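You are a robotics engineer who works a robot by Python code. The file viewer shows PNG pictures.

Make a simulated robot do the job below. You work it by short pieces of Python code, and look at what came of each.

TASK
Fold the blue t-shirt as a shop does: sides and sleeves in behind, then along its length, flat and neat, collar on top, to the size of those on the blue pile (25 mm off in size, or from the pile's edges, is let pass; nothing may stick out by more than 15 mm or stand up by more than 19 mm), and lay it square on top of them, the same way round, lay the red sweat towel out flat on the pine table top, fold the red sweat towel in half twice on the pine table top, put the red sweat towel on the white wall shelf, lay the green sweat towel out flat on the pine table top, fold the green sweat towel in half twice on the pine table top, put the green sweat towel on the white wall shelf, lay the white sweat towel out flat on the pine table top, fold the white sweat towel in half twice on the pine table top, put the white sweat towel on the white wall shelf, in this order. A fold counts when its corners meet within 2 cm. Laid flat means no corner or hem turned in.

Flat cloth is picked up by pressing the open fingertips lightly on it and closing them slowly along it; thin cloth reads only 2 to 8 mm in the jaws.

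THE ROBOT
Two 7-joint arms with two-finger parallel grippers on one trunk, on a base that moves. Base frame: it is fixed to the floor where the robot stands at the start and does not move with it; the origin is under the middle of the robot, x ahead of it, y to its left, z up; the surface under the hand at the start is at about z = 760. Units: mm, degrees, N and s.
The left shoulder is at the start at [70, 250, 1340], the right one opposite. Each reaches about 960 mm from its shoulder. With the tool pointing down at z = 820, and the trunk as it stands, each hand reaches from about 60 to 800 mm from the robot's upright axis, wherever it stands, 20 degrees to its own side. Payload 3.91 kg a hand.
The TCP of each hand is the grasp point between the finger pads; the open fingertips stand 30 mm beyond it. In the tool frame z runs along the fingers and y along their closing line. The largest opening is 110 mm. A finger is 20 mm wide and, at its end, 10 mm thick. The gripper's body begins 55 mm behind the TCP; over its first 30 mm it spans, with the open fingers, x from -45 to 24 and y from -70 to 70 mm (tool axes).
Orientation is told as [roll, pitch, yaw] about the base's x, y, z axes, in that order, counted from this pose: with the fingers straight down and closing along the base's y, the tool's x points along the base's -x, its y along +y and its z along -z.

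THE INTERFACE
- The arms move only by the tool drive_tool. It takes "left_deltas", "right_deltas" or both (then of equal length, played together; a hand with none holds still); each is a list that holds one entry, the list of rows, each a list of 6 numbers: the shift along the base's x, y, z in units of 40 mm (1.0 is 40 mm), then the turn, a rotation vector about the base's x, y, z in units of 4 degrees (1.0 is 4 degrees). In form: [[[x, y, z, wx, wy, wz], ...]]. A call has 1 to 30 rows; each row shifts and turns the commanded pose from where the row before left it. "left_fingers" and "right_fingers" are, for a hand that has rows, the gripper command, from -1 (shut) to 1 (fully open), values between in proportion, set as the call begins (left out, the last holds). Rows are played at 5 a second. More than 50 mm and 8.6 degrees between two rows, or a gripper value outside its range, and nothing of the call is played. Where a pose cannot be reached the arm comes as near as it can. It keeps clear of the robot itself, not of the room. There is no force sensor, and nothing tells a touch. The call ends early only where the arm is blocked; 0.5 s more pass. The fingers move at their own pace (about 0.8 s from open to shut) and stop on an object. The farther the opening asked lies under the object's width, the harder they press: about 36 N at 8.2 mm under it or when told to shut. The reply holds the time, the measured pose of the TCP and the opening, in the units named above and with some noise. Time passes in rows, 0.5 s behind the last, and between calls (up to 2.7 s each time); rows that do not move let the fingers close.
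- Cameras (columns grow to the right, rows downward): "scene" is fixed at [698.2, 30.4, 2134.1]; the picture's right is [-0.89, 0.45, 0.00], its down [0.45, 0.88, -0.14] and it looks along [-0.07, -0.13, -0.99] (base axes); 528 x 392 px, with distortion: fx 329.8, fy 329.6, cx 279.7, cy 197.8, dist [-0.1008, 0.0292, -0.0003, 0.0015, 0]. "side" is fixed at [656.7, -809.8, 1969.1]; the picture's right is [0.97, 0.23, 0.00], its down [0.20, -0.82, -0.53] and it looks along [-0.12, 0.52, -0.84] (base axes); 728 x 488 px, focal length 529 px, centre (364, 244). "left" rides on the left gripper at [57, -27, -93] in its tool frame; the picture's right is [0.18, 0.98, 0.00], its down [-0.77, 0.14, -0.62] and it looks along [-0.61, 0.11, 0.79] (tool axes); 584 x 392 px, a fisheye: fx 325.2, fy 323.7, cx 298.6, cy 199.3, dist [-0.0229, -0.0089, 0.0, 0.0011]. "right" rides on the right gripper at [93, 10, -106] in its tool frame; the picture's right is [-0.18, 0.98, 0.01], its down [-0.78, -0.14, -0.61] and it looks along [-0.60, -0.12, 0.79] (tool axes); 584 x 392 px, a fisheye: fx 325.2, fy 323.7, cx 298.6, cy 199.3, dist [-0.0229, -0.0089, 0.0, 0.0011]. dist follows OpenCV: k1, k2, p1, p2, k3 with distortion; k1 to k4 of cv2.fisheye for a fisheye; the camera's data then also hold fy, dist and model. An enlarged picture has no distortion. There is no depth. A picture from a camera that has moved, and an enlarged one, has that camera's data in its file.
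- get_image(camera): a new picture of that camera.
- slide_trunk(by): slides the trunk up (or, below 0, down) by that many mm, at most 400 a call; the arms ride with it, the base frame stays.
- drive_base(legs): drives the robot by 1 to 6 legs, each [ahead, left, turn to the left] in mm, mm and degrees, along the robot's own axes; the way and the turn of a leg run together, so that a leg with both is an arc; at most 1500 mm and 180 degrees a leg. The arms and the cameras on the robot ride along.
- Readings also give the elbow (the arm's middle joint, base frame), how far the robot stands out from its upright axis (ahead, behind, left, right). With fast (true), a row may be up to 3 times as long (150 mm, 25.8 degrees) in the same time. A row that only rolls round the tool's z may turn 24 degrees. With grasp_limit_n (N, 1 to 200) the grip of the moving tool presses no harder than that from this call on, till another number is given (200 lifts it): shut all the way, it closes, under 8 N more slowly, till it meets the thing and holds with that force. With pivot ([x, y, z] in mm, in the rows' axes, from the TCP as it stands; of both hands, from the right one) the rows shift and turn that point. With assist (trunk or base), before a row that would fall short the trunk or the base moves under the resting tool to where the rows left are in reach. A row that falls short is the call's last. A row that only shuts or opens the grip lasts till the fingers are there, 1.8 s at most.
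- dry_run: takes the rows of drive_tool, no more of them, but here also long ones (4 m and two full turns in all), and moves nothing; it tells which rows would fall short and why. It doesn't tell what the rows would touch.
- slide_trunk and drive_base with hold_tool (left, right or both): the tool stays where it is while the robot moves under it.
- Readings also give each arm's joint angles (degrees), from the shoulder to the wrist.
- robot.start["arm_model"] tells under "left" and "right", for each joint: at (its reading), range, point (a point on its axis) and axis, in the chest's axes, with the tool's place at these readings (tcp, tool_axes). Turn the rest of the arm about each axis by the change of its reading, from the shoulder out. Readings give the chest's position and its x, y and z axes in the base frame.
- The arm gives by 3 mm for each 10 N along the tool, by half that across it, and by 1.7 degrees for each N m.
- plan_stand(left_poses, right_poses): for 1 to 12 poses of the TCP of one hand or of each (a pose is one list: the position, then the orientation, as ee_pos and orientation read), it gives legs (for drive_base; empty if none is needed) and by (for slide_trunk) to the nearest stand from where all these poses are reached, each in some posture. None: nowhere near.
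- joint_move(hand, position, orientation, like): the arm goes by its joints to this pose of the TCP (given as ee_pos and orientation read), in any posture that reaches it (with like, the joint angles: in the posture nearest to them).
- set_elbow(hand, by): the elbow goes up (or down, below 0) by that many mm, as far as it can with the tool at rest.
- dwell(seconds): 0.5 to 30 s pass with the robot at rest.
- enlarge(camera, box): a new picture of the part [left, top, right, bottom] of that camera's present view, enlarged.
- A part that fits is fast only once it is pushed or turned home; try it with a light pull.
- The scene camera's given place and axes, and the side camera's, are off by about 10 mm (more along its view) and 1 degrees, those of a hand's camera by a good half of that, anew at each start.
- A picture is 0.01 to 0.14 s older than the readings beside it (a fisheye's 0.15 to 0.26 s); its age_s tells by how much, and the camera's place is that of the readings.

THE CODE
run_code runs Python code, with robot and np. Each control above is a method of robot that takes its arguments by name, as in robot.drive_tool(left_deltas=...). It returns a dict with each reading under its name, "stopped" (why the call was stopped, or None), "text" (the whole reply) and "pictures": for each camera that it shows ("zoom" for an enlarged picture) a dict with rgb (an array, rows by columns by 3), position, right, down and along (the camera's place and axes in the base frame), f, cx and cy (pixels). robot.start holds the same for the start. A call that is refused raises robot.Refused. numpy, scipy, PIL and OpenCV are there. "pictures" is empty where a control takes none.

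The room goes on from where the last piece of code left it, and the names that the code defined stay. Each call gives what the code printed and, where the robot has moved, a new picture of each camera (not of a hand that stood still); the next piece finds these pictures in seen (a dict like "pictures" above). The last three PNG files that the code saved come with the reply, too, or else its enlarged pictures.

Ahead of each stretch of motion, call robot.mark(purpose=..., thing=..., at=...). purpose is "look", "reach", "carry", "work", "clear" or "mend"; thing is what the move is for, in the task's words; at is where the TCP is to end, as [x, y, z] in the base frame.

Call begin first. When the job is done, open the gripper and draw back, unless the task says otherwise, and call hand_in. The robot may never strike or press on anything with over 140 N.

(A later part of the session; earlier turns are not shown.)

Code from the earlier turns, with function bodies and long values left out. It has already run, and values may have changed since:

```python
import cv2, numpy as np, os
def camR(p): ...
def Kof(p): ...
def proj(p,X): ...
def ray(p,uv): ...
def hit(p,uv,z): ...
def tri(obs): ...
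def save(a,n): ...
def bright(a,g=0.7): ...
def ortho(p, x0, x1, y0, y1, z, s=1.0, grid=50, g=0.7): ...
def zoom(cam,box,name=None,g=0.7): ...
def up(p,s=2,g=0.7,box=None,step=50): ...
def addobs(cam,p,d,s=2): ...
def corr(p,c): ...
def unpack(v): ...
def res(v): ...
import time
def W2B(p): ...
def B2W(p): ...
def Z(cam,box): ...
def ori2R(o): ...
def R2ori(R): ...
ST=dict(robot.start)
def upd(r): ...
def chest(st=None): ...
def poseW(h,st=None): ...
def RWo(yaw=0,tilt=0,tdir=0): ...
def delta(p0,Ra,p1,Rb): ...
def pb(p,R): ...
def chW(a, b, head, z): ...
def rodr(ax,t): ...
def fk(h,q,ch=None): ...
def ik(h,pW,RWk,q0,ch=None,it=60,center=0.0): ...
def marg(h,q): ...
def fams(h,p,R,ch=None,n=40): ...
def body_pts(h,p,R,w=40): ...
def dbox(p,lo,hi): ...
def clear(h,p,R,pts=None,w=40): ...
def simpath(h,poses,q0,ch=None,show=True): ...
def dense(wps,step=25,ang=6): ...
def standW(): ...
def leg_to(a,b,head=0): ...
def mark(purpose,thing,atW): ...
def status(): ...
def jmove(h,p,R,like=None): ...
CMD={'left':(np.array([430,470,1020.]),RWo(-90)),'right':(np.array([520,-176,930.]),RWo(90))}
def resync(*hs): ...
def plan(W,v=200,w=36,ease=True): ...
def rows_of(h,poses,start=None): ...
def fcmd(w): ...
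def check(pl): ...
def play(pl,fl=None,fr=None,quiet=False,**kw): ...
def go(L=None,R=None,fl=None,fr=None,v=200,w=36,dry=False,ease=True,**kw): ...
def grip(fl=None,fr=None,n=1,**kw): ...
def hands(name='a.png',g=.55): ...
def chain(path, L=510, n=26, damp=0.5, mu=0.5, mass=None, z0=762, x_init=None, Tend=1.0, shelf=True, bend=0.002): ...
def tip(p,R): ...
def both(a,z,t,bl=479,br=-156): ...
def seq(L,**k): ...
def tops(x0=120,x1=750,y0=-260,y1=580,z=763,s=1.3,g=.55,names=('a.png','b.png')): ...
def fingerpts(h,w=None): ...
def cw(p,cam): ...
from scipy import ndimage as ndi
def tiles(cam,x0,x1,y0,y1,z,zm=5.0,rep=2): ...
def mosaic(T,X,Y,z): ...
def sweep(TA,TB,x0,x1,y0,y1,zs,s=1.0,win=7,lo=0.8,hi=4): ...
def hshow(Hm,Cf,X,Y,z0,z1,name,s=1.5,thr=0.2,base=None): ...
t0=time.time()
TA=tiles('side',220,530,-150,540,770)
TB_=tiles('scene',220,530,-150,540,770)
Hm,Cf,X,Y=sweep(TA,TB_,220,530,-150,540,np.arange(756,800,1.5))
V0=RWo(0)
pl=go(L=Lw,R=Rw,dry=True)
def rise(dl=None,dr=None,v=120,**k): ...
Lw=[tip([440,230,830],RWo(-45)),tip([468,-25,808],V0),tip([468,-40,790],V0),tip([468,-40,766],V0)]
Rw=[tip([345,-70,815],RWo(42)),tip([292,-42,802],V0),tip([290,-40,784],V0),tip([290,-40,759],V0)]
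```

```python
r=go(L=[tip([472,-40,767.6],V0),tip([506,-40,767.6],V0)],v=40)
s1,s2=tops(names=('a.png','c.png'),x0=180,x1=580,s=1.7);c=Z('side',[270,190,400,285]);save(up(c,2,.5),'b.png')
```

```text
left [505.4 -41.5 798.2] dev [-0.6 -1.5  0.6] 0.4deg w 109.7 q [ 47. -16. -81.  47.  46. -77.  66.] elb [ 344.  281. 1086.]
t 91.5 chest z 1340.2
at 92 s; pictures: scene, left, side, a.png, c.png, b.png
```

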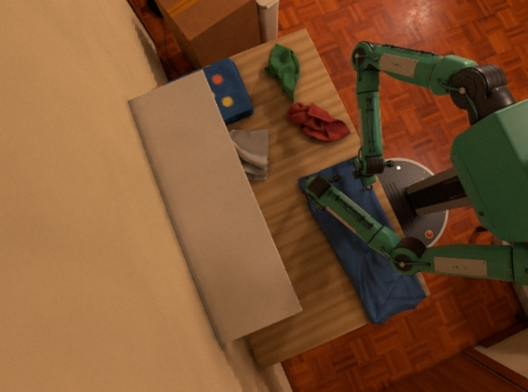

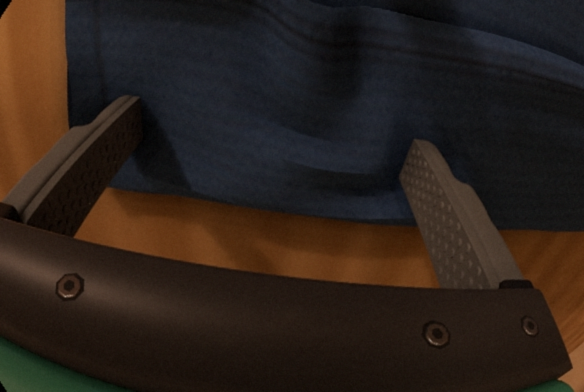

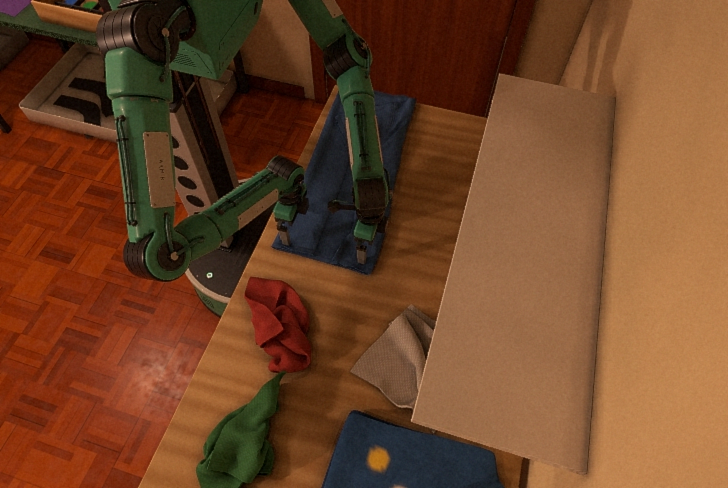

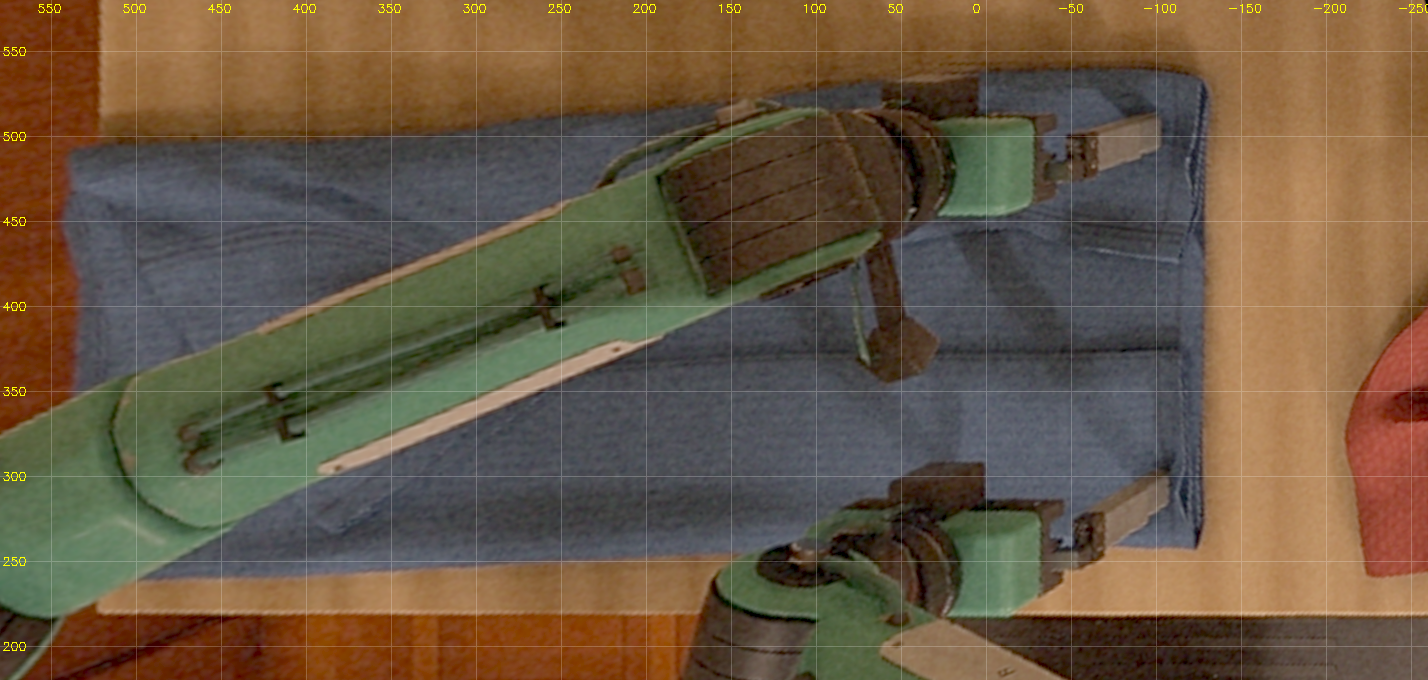

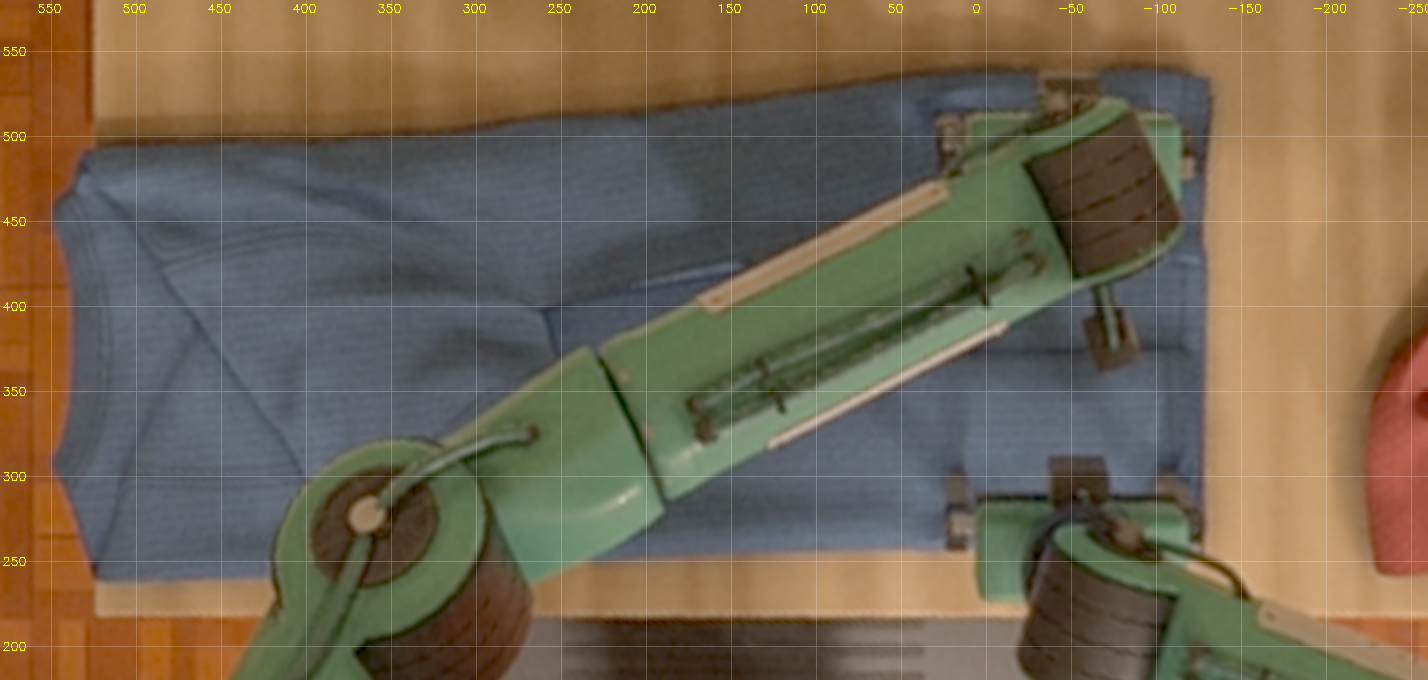

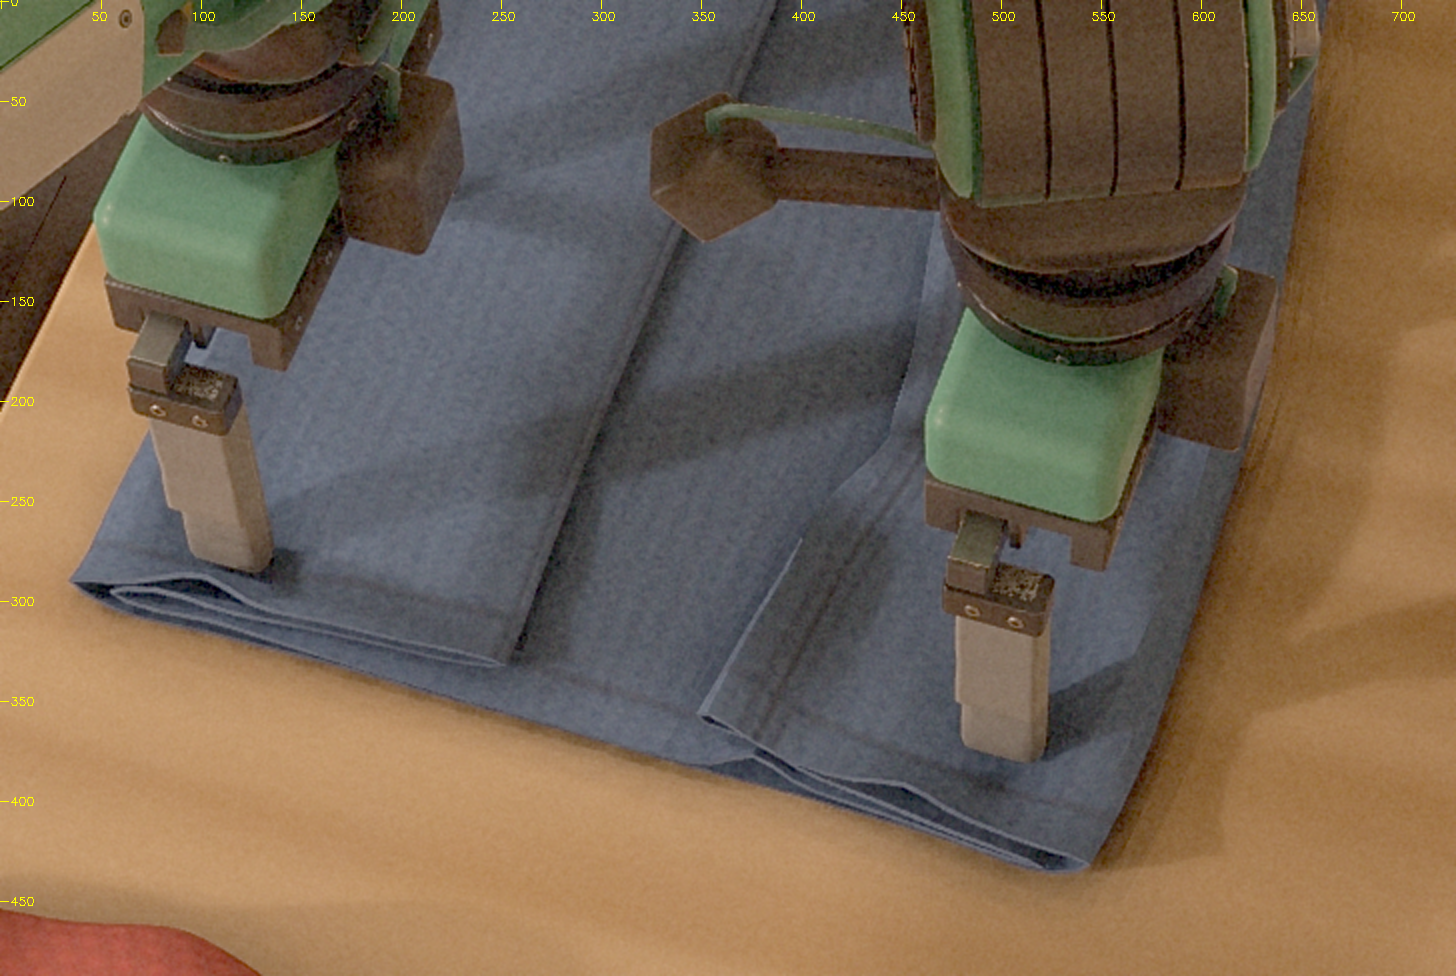

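```python
mark('mend','blue t-shirt',[496,220,798])
Lw=[tip([506,-38,792],V0),tip([490,90,812],V0),tip([473,218,796],V0),tip([473,220,768],V0)]
Rw=[tip([290,-38,786],V0),tip([286,90,808],V0),tip([283,218,790],V0),tip([283,220,760.5],V0)]
r=go(L=Lw,R=Rw,v=[90,220,220,60])
r=go(L=[tip([497,220,768],V0)],v=40)
s1,s2=tops(names=('a.png','c.png'),x0=180,x1=580,s=1.7)
```

```text
left [473.4 220.  799.3] dev [ 0.4 -0.   1.3] 0.2deg w 109.7 q [ 42.  23. -81.  91.  46. -80.  68.] elb [ 322.  552. 1065.]
right [283.2 221.6 795.5] dev [0.2 1.6 5. ] 0.4deg w 109.9 q [ 25.  12. -84. 102.  26. -93.  84.] elb [ 236. -148.  983.]
t 94.5 chest z 1339.9
left [495.9 220.  799.2] dev [-1.1 -0.   1.2] 0.3deg w 109.6 q [ 44.  22. -80.  87.  48. -80.  65.] elb [ 330.  543. 1068.]
t 95.6 chest z 1339.5
at 96 s; pictures: scene, right, left, side, a.png, c.png
```

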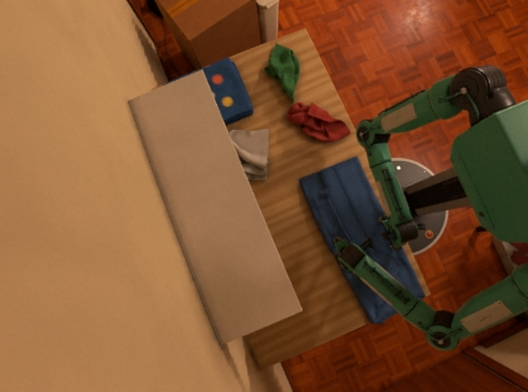

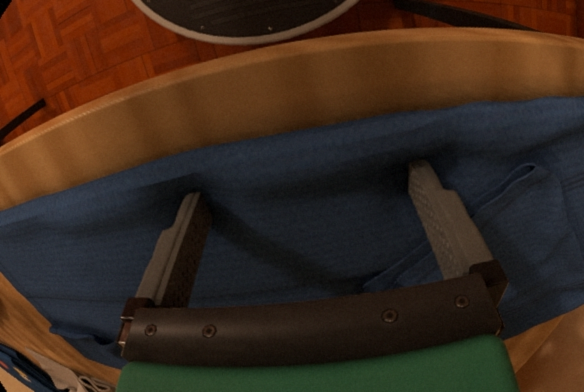

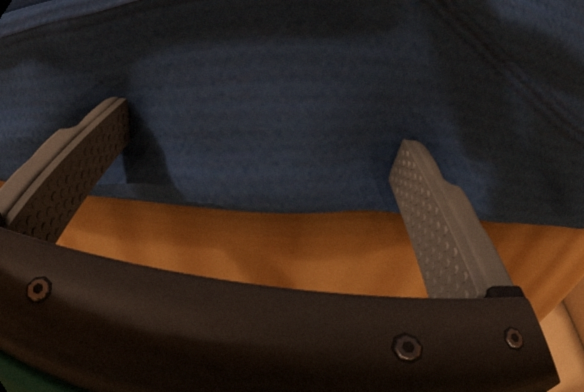

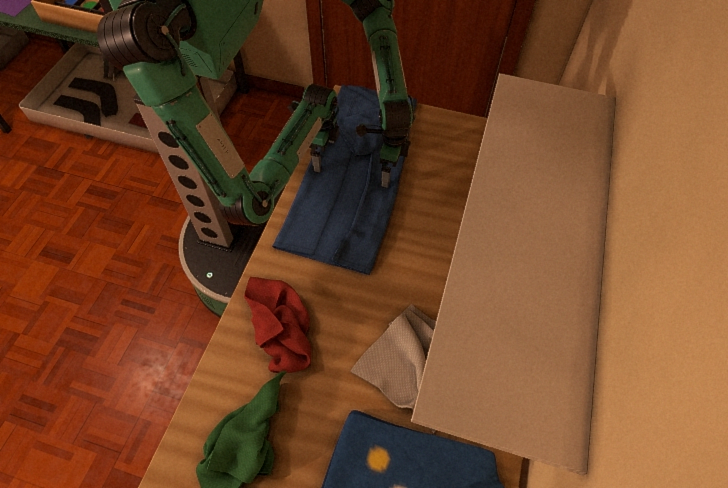

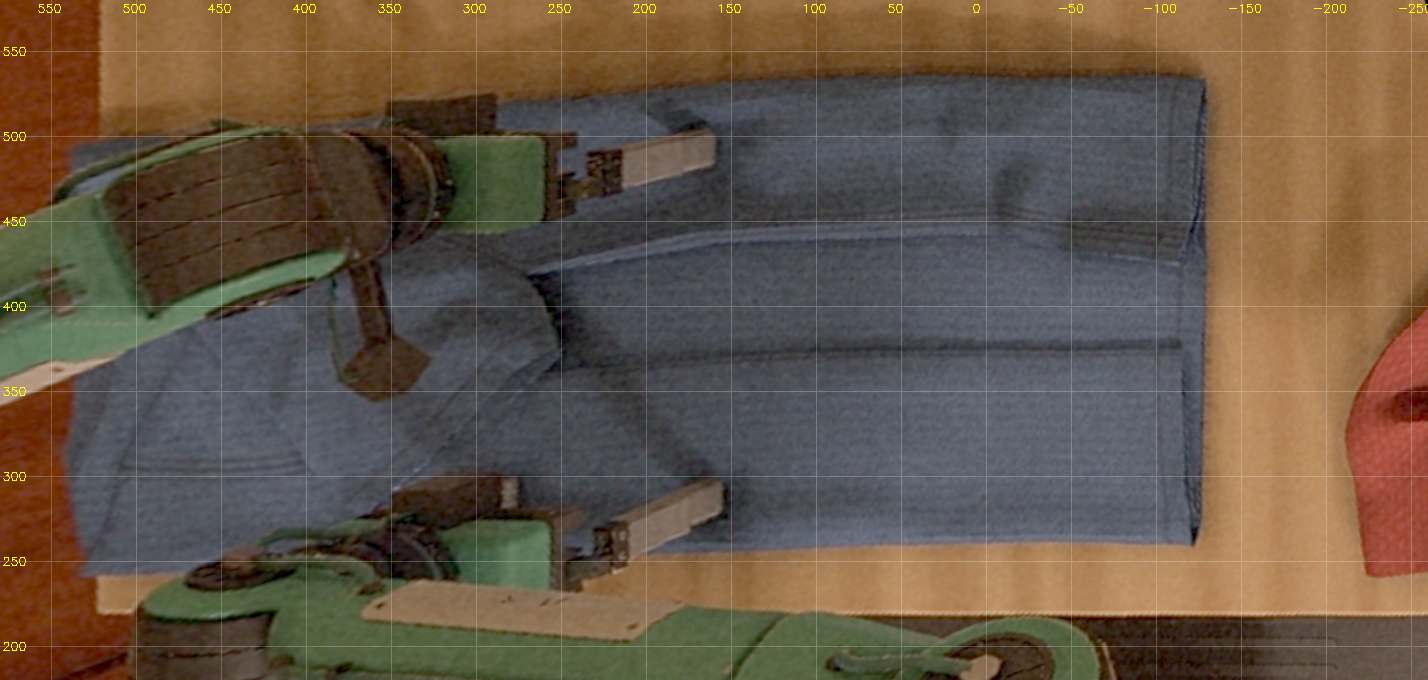

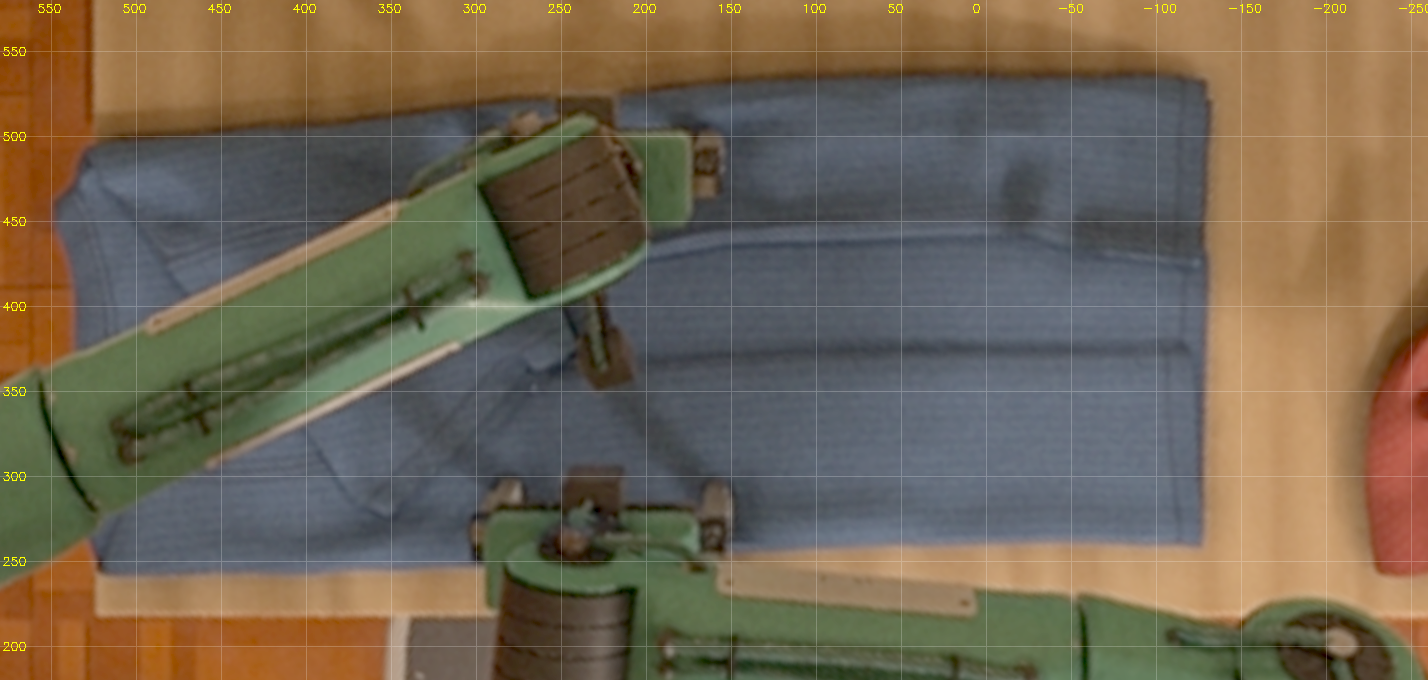

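```python
mark('mend','blue t-shirt',[485,457,798])
Lw=[tip([497,222,795],V0),tip([480,330,815],V0),tip([462,433,800],V0),tip([462,435,768.5],V0)]
Rw=[tip([283,222,790],V0),tip([276,330,811],V0),tip([270,433,794],V0),tip([270,435,761.5],V0)]
pl=go(L=Lw,R=Rw,v=[90,220,220,60],dry=True)
r=play(pl)
```

```text
left err 0 margin 37 clear shelf/wall/table [183.  439.9  58.5] q end [ 45.6  49.2 -86.   99.   54.9 -66.5  56.4] elbow [ 263.3  704.7 1146.8]
right err 0 margin 3 clear shelf/wall/table [317.1 584.6  51.5] q end [ 33.4 -19.6 -94.1  67.   34.9 -85.   91.2] elbow [ 266.4   67.7 1030.5]
rows 12 dry: right hand would fall short: row 8, 9, 10, 11, 12 (row 8: the arm would meet the robot's body; short by 21.0 mm and 0.0 degrees; no clear posture reaches the last pose from here; it does with the base 71.0 mm ahead and 71.0 to the left; it does with the tool turned by [11.0, 10.0, 0.0] degrees about the base axes; with assist the robot looks for a place from which the rows are in reach)
left [463.7 430.2 831.6] dev [ 1.7 -4.8 33.1] 0.2deg w 109.7 q [ 42.  50. -77. 104.  54. -74.  56.] elb [ 249.  708. 1140.]
right [271.5 410.1 831.2] dev [  1.5 -24.9  39.7] 0.1deg w 110.0 q [  46.  -17. -104.   78.   49.  -84.  103.] elb [ 335.   47. 1076.]
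t 99.6 chest z 1339.5
at 100 s; pictures: scene, right, left, side
```

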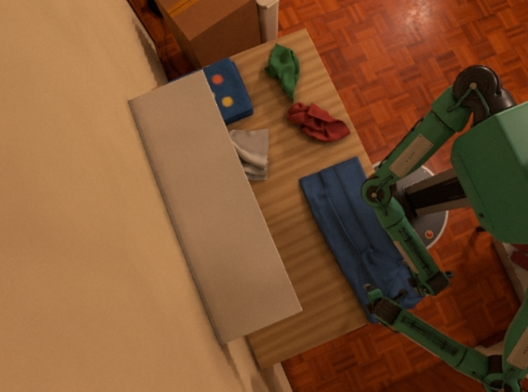

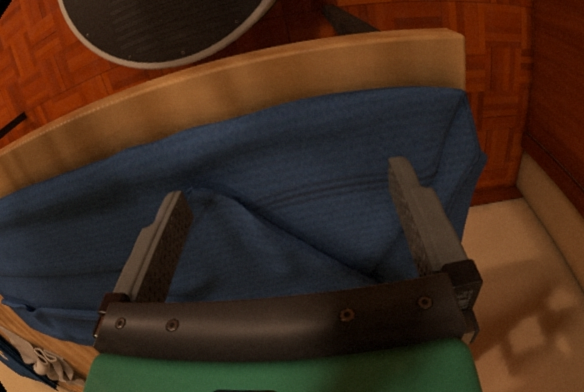

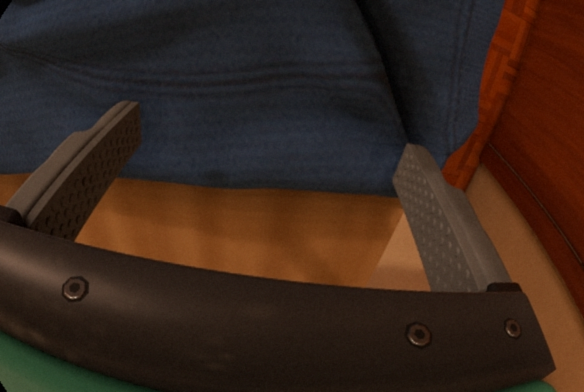

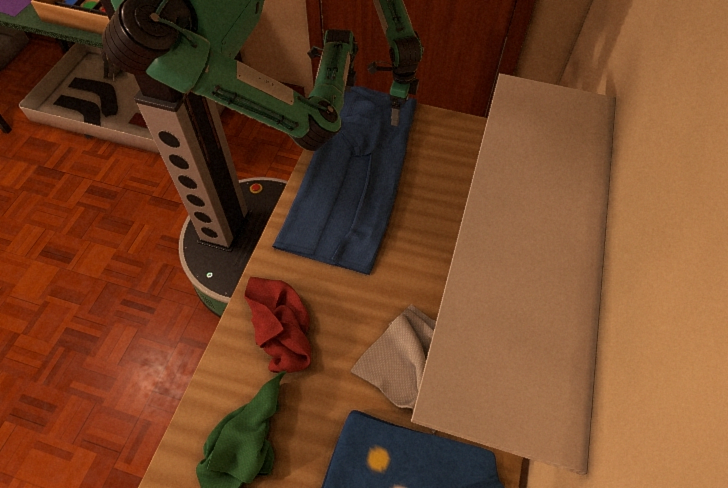

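```python
print(r['text'][:600])
_play=play
def play(pl,fl=None,fr=None,quiet=False,**kw):
    r=_play(pl,fl,fr,quiet,**kw)
    for h in pl:
        d=poseW(h)[0]-CMD[h][0]
        if np.linalg.norm(d)>9 or 'short' in r['text']:
            print('SHORT?',h,d,r['text'][:400]); resync(*pl.keys()); raise RuntimeError('short')
    return r
def reachable(pl):
    N=len(next(iter(pl.values()))); k=int(np.ceil(N/29)); idx=sorted(set(list(range(k-1,N,k))+[N-1]))
    t=robot.dry_run(**{h+'_deltas':[rows_of(h,[pl[h][i] for i in idx])] for h in pl})['text']
    if 'every row' not in t: print(t); raise RuntimeError('not in reach')
def go(L=None,R=None,fl=None,fr=None,v=200,w=36,dry=False,ease=True,**kw):
    W={}
    if L:W['left']=L
    if R:W['right']=R
    pl=plan(W,v,w,ease)
    if dry: check(pl); return pl
    if len(next(iter(pl.values())))>3: reachable(pl)
    return play(pl,fl,fr,**kw)
def drive(a,b,head=0,hold=None):
    kw=dict(hold_tool=hold) if hold else {}
    r=upd(robot.drive_base(legs=[leg_to(a,b,head)],**kw)); resync()
    if r['stopped']: print('STOPPED',r['stopped'])
    status(); return r
r=drive(0,225,0,'both')
```

```text
time_s: 99.6
left_ee_pos: [491.1, 398.7, 831.6]
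left_orientation: [0.1, 0.2, -3.8]
left_grip_width: 109.7
left_joint angles: [41.5, 50.3, -76.9, 104.0, 53.9, -73.6, 55.5]
left_elbow: [294.9, 690.1, 1139.9]
right_ee_pos: [297.9, 391.3, 831.2]
right_orientation: [0.0, 0.1, -3.7]
right_grip_width: 110.0
right_joint angles: [46.3, -16.8, -103.6, 78.5, 48.9, -83.7, 102.6]
right_elbow: [337.1, 25.0, 1075.9]
right hand out of reach, approached as far as the arm can: row 8 (row 8: the arm would meet the robot's body; short by 21.0 mm and 0.0 degrees)
left joints allow a turn about the tool's z of: [24
left [463.  430.1 831.9] ori [0.1 0.2 0.1] w 109.7 q [ 41.7  43.1 -77.4 103.9  51.  -77.9  61.3] elb [ 274.3  735.8 1115. ]
right [271.4 409.3 831.8] ori [0.  0.1 0.3] w 110.0 q [  47.6   -7.9 -104.6   90.3   47.8  -84.7  105.7] elb [ 354.5   50.6 1070.9]
stand [ -2.  227.7   0.3] chest z 1339.4 t 101.6 stopped None
at 102 s; pictures: scene, side
```

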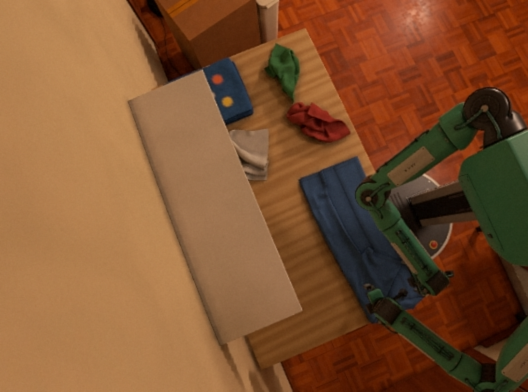

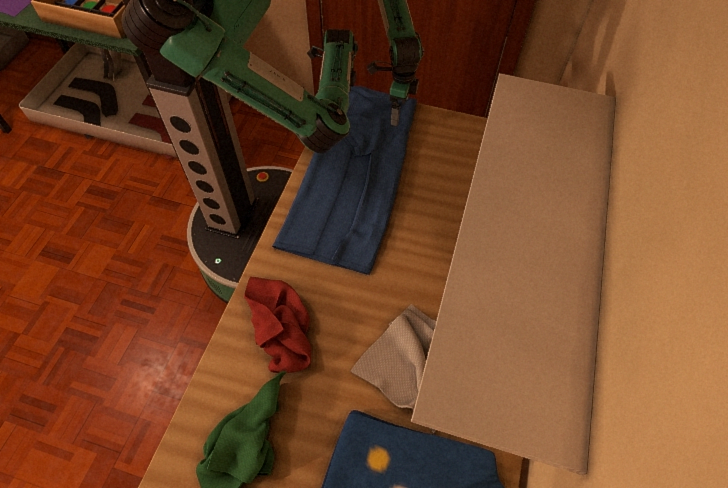

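```python
mark('mend','blue t-shirt',[486,435,798])
r=go(L=[tip([462,435,790],V0),tip([462,435,768],V0)],R=[tip([270,435,785],V0),tip([270,435,761.5],V0)],v=[80,60])
r=go(L=[tip([486,435,768],RWo(-4))],v=40)
s1,s2=tops(names=('a.png','c.png'),x0=180,x1=580,s=1.7)
```

```text
left [462.6 434.5 799.8] dev [ 0.6 -0.5  1.8] 0.3deg w 109.5 q [ 40.  42. -78. 100.  49. -74.  60.] elb [ 267.  730. 1104.]
right [269.7 435.7 795.6] dev [-0.3  0.7  4.1] 0.4deg w 109.9 q [  44.  -12. -106.   81.   46.  -81.  103.] elb [ 335.   76. 1059.]
t 102.8 chest z 1340.0
left [484.8 434.5 799.3] dev [-1.2 -0.5  1.3] 0.8deg w 109.7 q [ 41.  41. -78.  96.  52. -73.  53.] elb [ 279.  723. 1105.]
t 104.2 chest z 1339.6
at 104 s; pictures: scene, right, left, side, a.png, c.png
```

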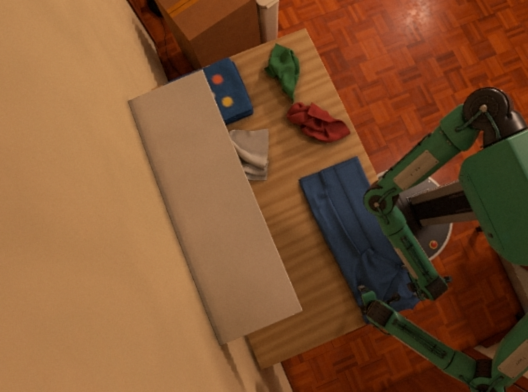

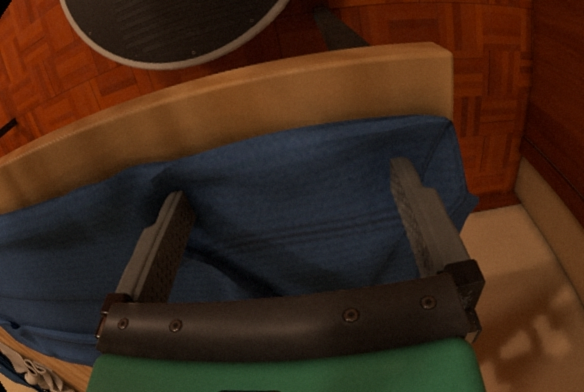

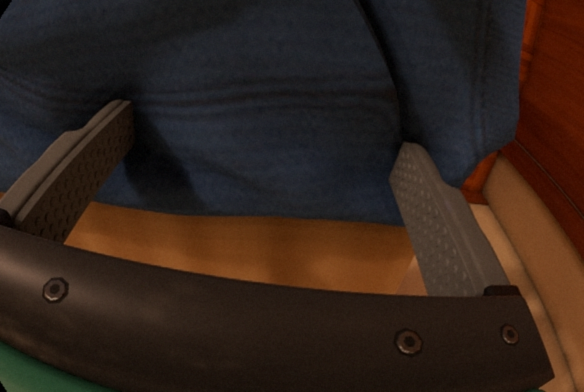

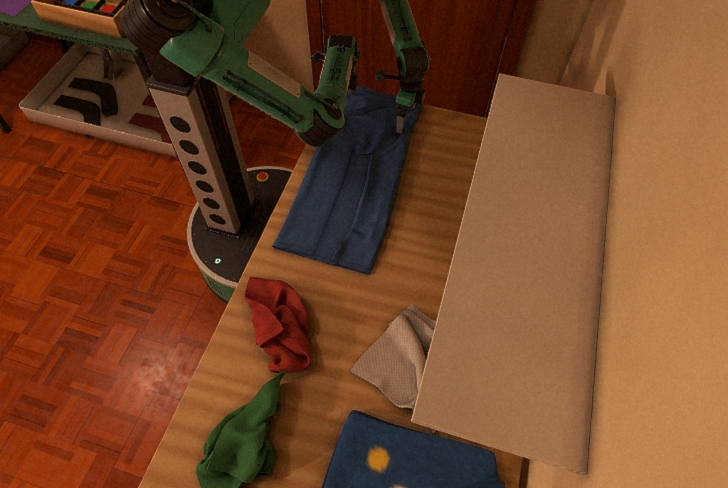

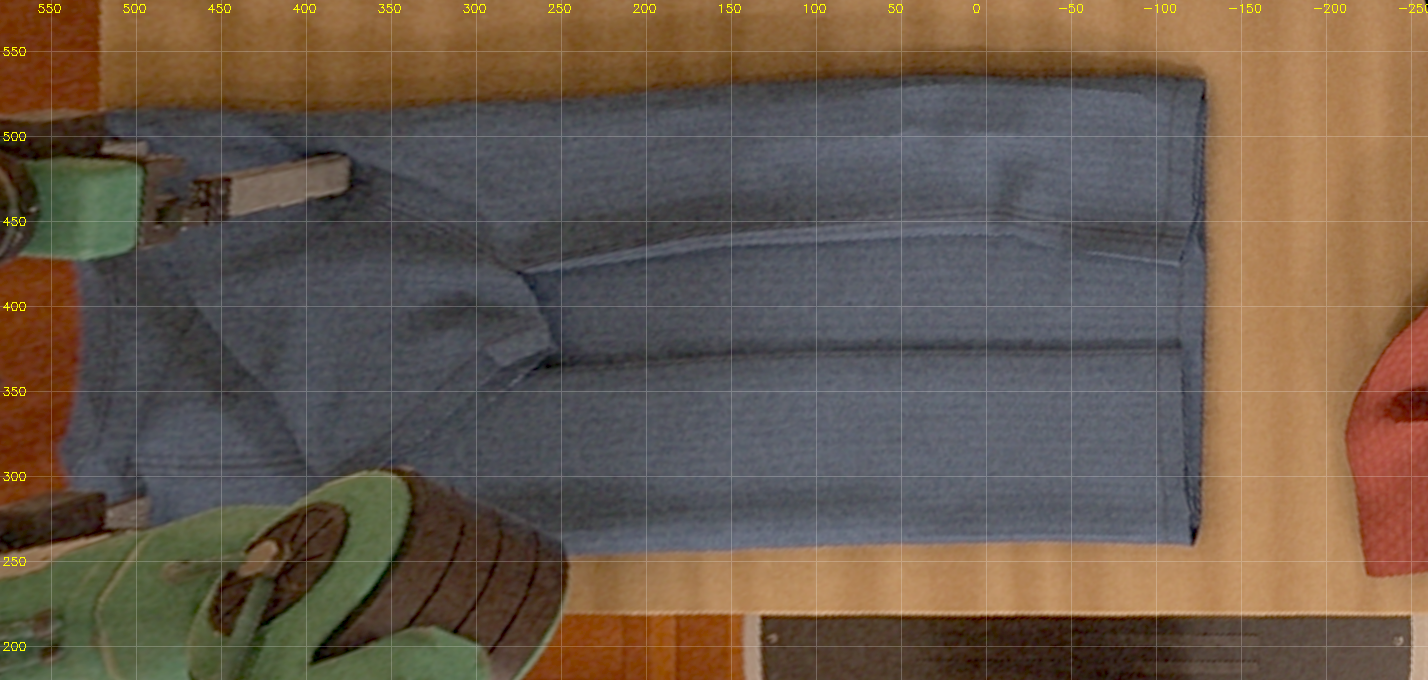

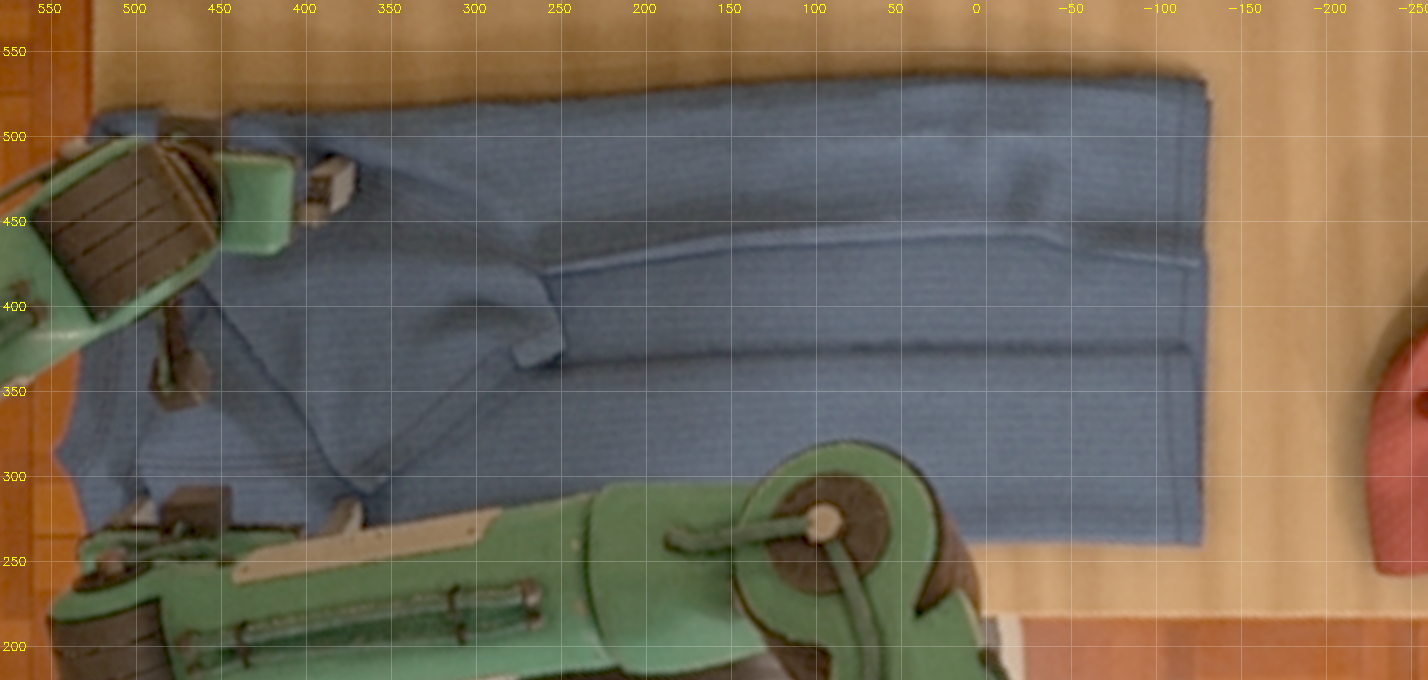

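```python
mark('work','blue t-shirt',[494,463,798])
r=go(L=[tip([493,463,768.5],RWo(-4))],R=[tip([278,463,764],V0)],v=45)
r=rise([0,-4,50],[0,-4,50],v=110)
s1,s2=tops(names=('a.png','c.png'),x0=180,x1=580,y1=620,s=1.6)
a=Z('left',[330,0,584,240]);b=Z('right',[340,60,540,260]);save(np.hstack([up(a,1,.45),up(b,1,.5)]),'b.png')
```

```text
left [492.6 462.5 799.8] dev [-0.4 -0.5  1.3] 0.7deg w 109.8 q [ 41.  43. -77.  96.  53. -72.  50.] elb [ 272.  736. 1113.]
right [277.7 463.4 796.2] dev [-0.3  0.4  2.2] 0.3deg w 109.9 q [  44.  -16. -105.   75.   48.  -80.  101.] elb [ 330.  103. 1065.]
t 105.6 chest z 1339.0
left [492.8 459.5 848.4] dev [-0.2  0.5 -0.1] 0.2deg w 109.7 q [ 45.  46. -76. 102.  55. -77.  52.] elb [ 277.  748. 1133.]
right [277.7 459.7 844. ] dev [-0.3  0.7  0. ] 0.3deg w 110.0 q [  47.  -15. -102.   82.   49.  -86.  103.] elb [ 346.   97. 1077.]
t 107.0 chest z 1339.2
at 108 s; pictures: scene, right, left, side, a.png, c.png, b.png
```

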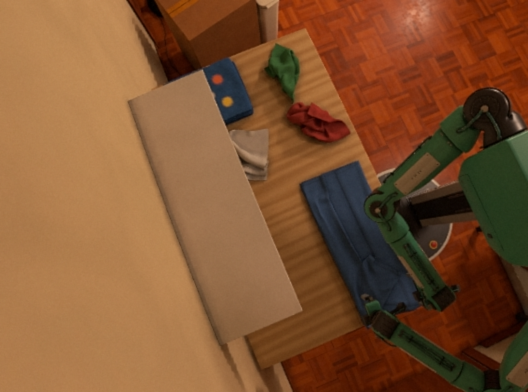

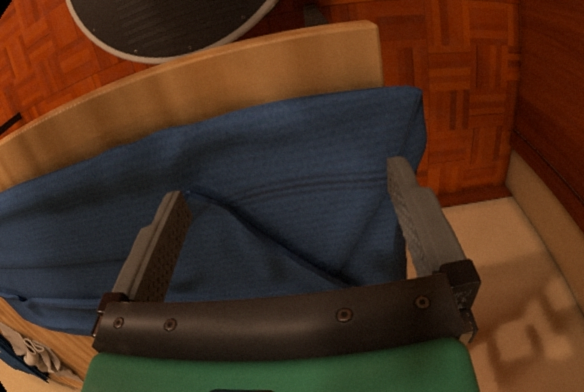

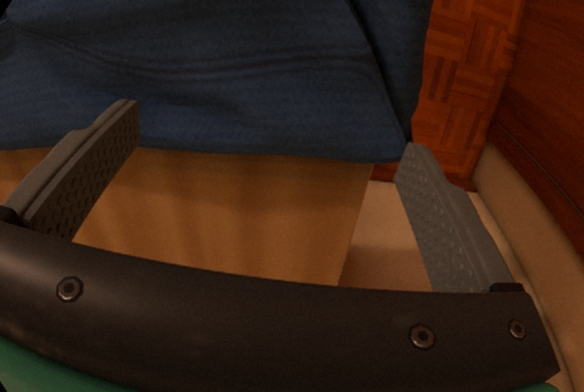

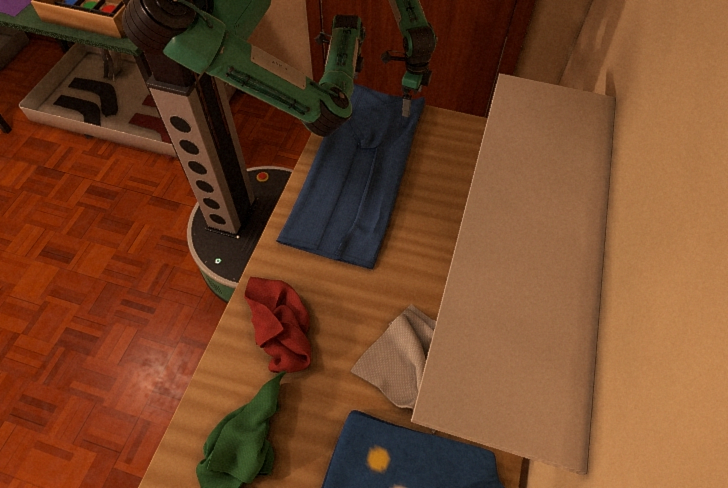

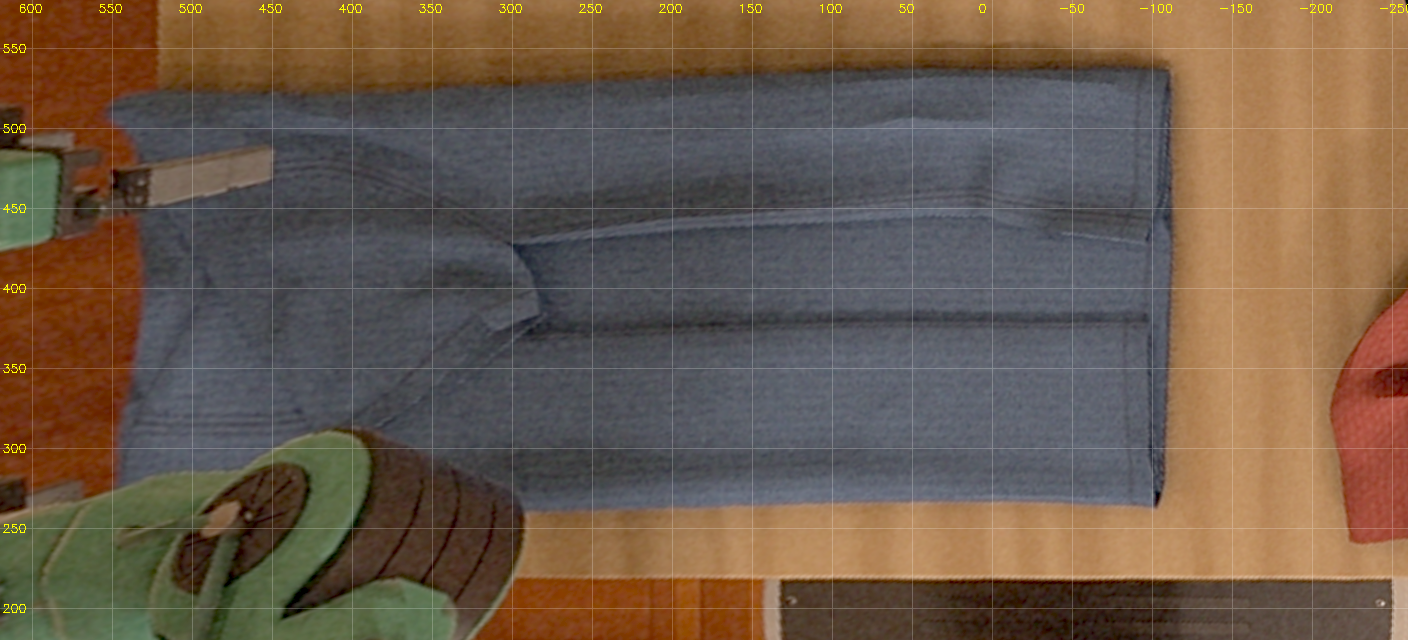

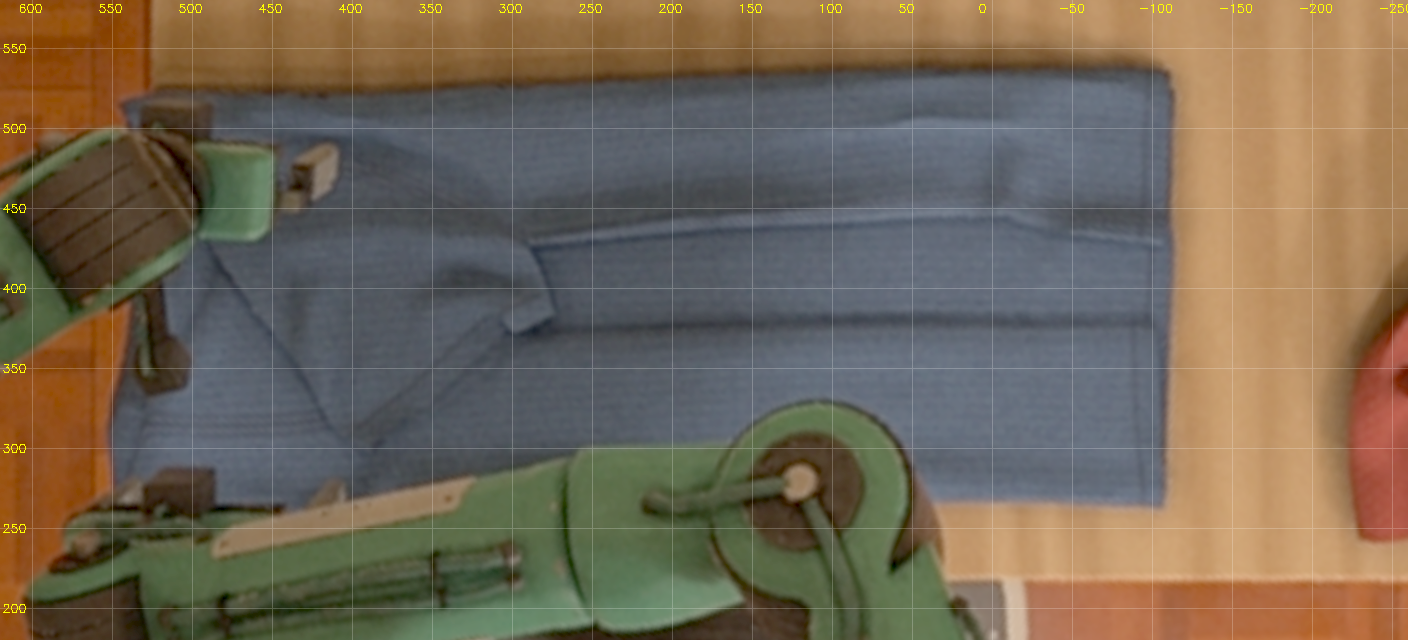

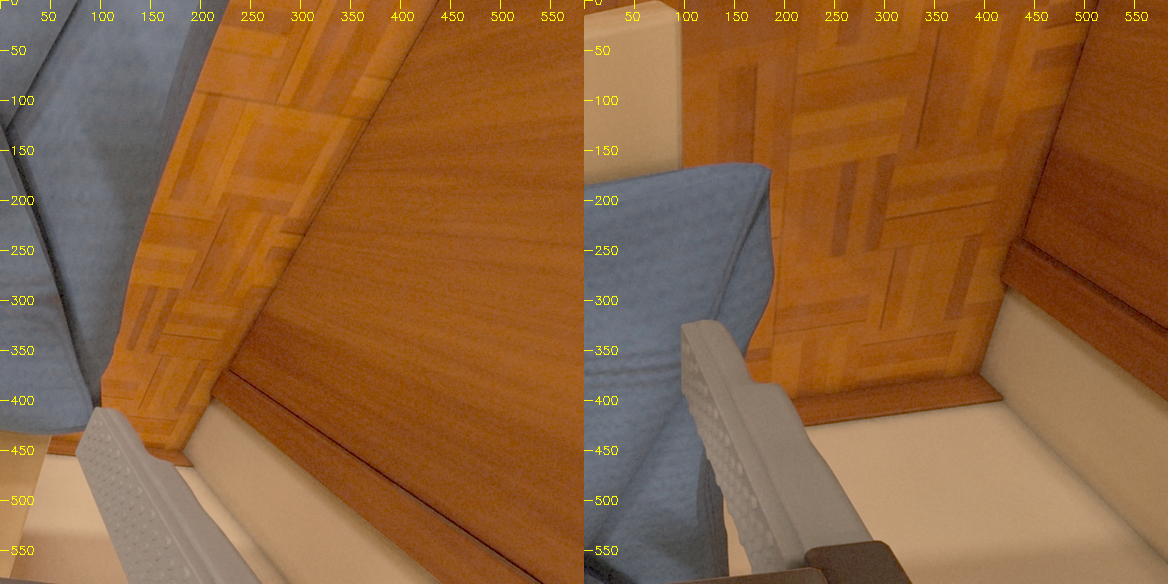

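```python
def pst(L,R):
    r=robot.plan_stand(**({'left_poses':[[float(x) for x in pb(*o)] for o in L]} if L else {}),**({'right_poses':[[float(x) for x in pb(*o)] for o in R]} if R else {}))
    return r['text'].replace('\n',' ')
def fw(b,z,t,aL=523,aR=278):
    R=RWo(0,abs(t),90 if t>=0 else -90); return tip([aL,b,z],R),tip([aR,b,z],R)
full=[fw(-102,762,-6),fw(60,920,0),fw(220,1070,8),fw(400,920,20),fw(548,785,30)]
print(pst([a for a,b in full],[b for a,b in full]))
print(pst([a for a,b in full[:3]],[b for a,b in full[:3]]))
print(pst([a for a,b in full[2:]]+[fw(535,762,50)[0]],[b for a,b in full[2:]]+[fw(535,762,50)[1]]))
def stand_test(st,poses,q0s,step=70):
    ch=chW(*st);res=[]
    for i,h in enumerate(('left','right')):
        o=simpath(h,dense([p[i] for p in poses],step,15),q0s[h],ch,show=False)
        res.append((round(max(x[1] for x in o)),round(min(x[2] for x in o)),round(min(x[0][1] for x in o))))
    return res
q0s={'left':[45,10,-85,70,50,-75,60],'right':[40,30,-85,100,40,-80,80]}
for st in((-95,30,0,1260),(-60,60,0,1300),(-60,100,-10,1300),(-40,100,-10,1340),(-30,60,0,1340)):
    print(st,stand_test(st,full[:3],q0s))
for st in((-95,400,0,1300),(-95,450,0,1300),(-95,400,15,1300),(-95,480,0,1340),(-95,450,10,1340)):
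    print(st,stand_test(st,[fw(290,1030,10)]+full[3:]+[fw(535,762,50)],q0s))
```

```text
legs: None by: None
legs: [[0.0, -225.0, 0.0]] by: -200.0
legs: [[-75.0, 225.0, 0.0]] by: -200.0
(-95, 30, 0, 1260) [(0, 8, -15), (0, 10, -13)]
(-60, 60, 0, 1300) [(0, 3, -20), (0, 12, -11)]
(-60, 100, -10, 1300) [(0, 12, -11), (0, 9, -14)]
(-40, 100, -10, 1340) [(0, 11, -12), (0, 8, -15)]
(-30, 60, 0, 1340) [(0, 4, -19), (0, 11, -12)]
(-95, 400, 0, 1300) [(0, 27, 4), (75, 1, -22)]
(-95, 450, 0, 1300) [(0, 20, -3), (7, 1, -22)]
(-95, 400, 15, 1300) [(0, 5, -18), (0, 2, -17)]
(-95, 480, 0, 1340) [(0, 15, -8), (0, 3, -20)]
(-95, 450, 10, 1340) [(0, 4, -19), (0, 4, -16)]
at 108 s; pictures: scene, side
```

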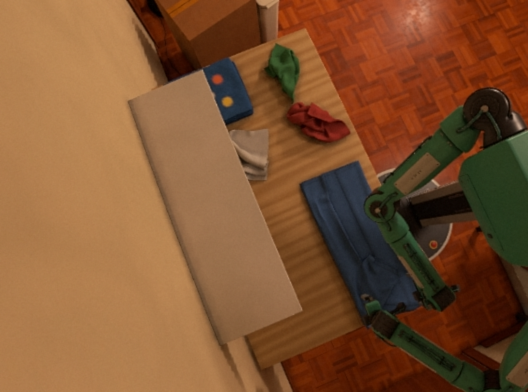

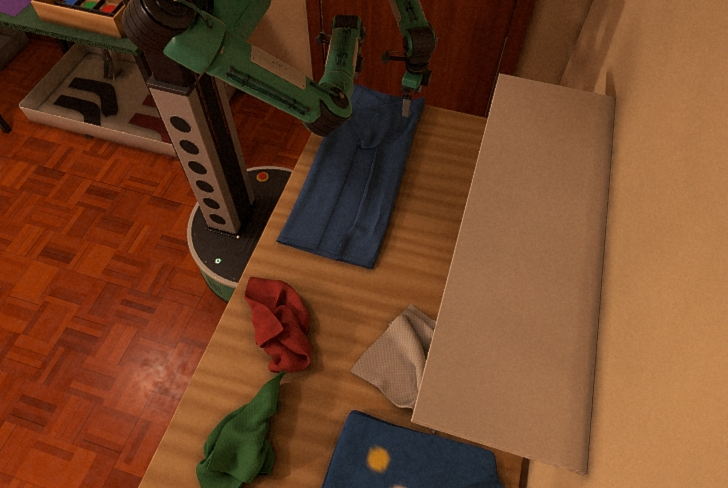

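```python
mark('reach','blue t-shirt',[523,-102,792])
r=drive(-45,30,0)
l,rr=fw(-100,792,-6)
l0,r0=fw(-20,820,-4)
r=go(L=[l0,l],R=[r0,rr],fl=36,fr=36,v=220)
s1,s2=tops(names=('a.png','c.png'),x0=180,x1=580,y1=620,s=1.6)
zl,zr=hands('b.png')
```

```text
left [449.7 259.3 848.2] ori [-0.2 -0.1 -4.3] w 109.7 q [ 44.6  45.5 -76.4 101.7  55.1 -77.1  52.4] elb [ 235.6  548.5 1133. ]
right [234.7 260.7 843.9] ori [-0.1  0.1 -0. ] w 110.0 q [  47.3  -14.7 -102.3   82.3   49.1  -85.6  103.1] elb [ 300.5 -103.3 1077. ]
stand [-45.9  29.8  -0.3] chest z 1338.9 t 109.7 stopped None
left [ 523.  -105.   821.6] dev [-0.  -1.8 -0.2] 0.2deg w 36.1 q [ 52. -10. -81.  49.  48. -83.  62.] elb [ 334.  184. 1105.]
right [ 277.7 -103.2  822.2] dev [-0.3 -0.1  0.4] 0.1deg w 36.4 q [  52.   41. -107.  119.   42.  -66.   91.] elb [ 265. -470. 1141.]
t 112.9 chest z 1339.8
at 113 s; pictures: scene, right, left, side, a.png, c.png, b.png
```

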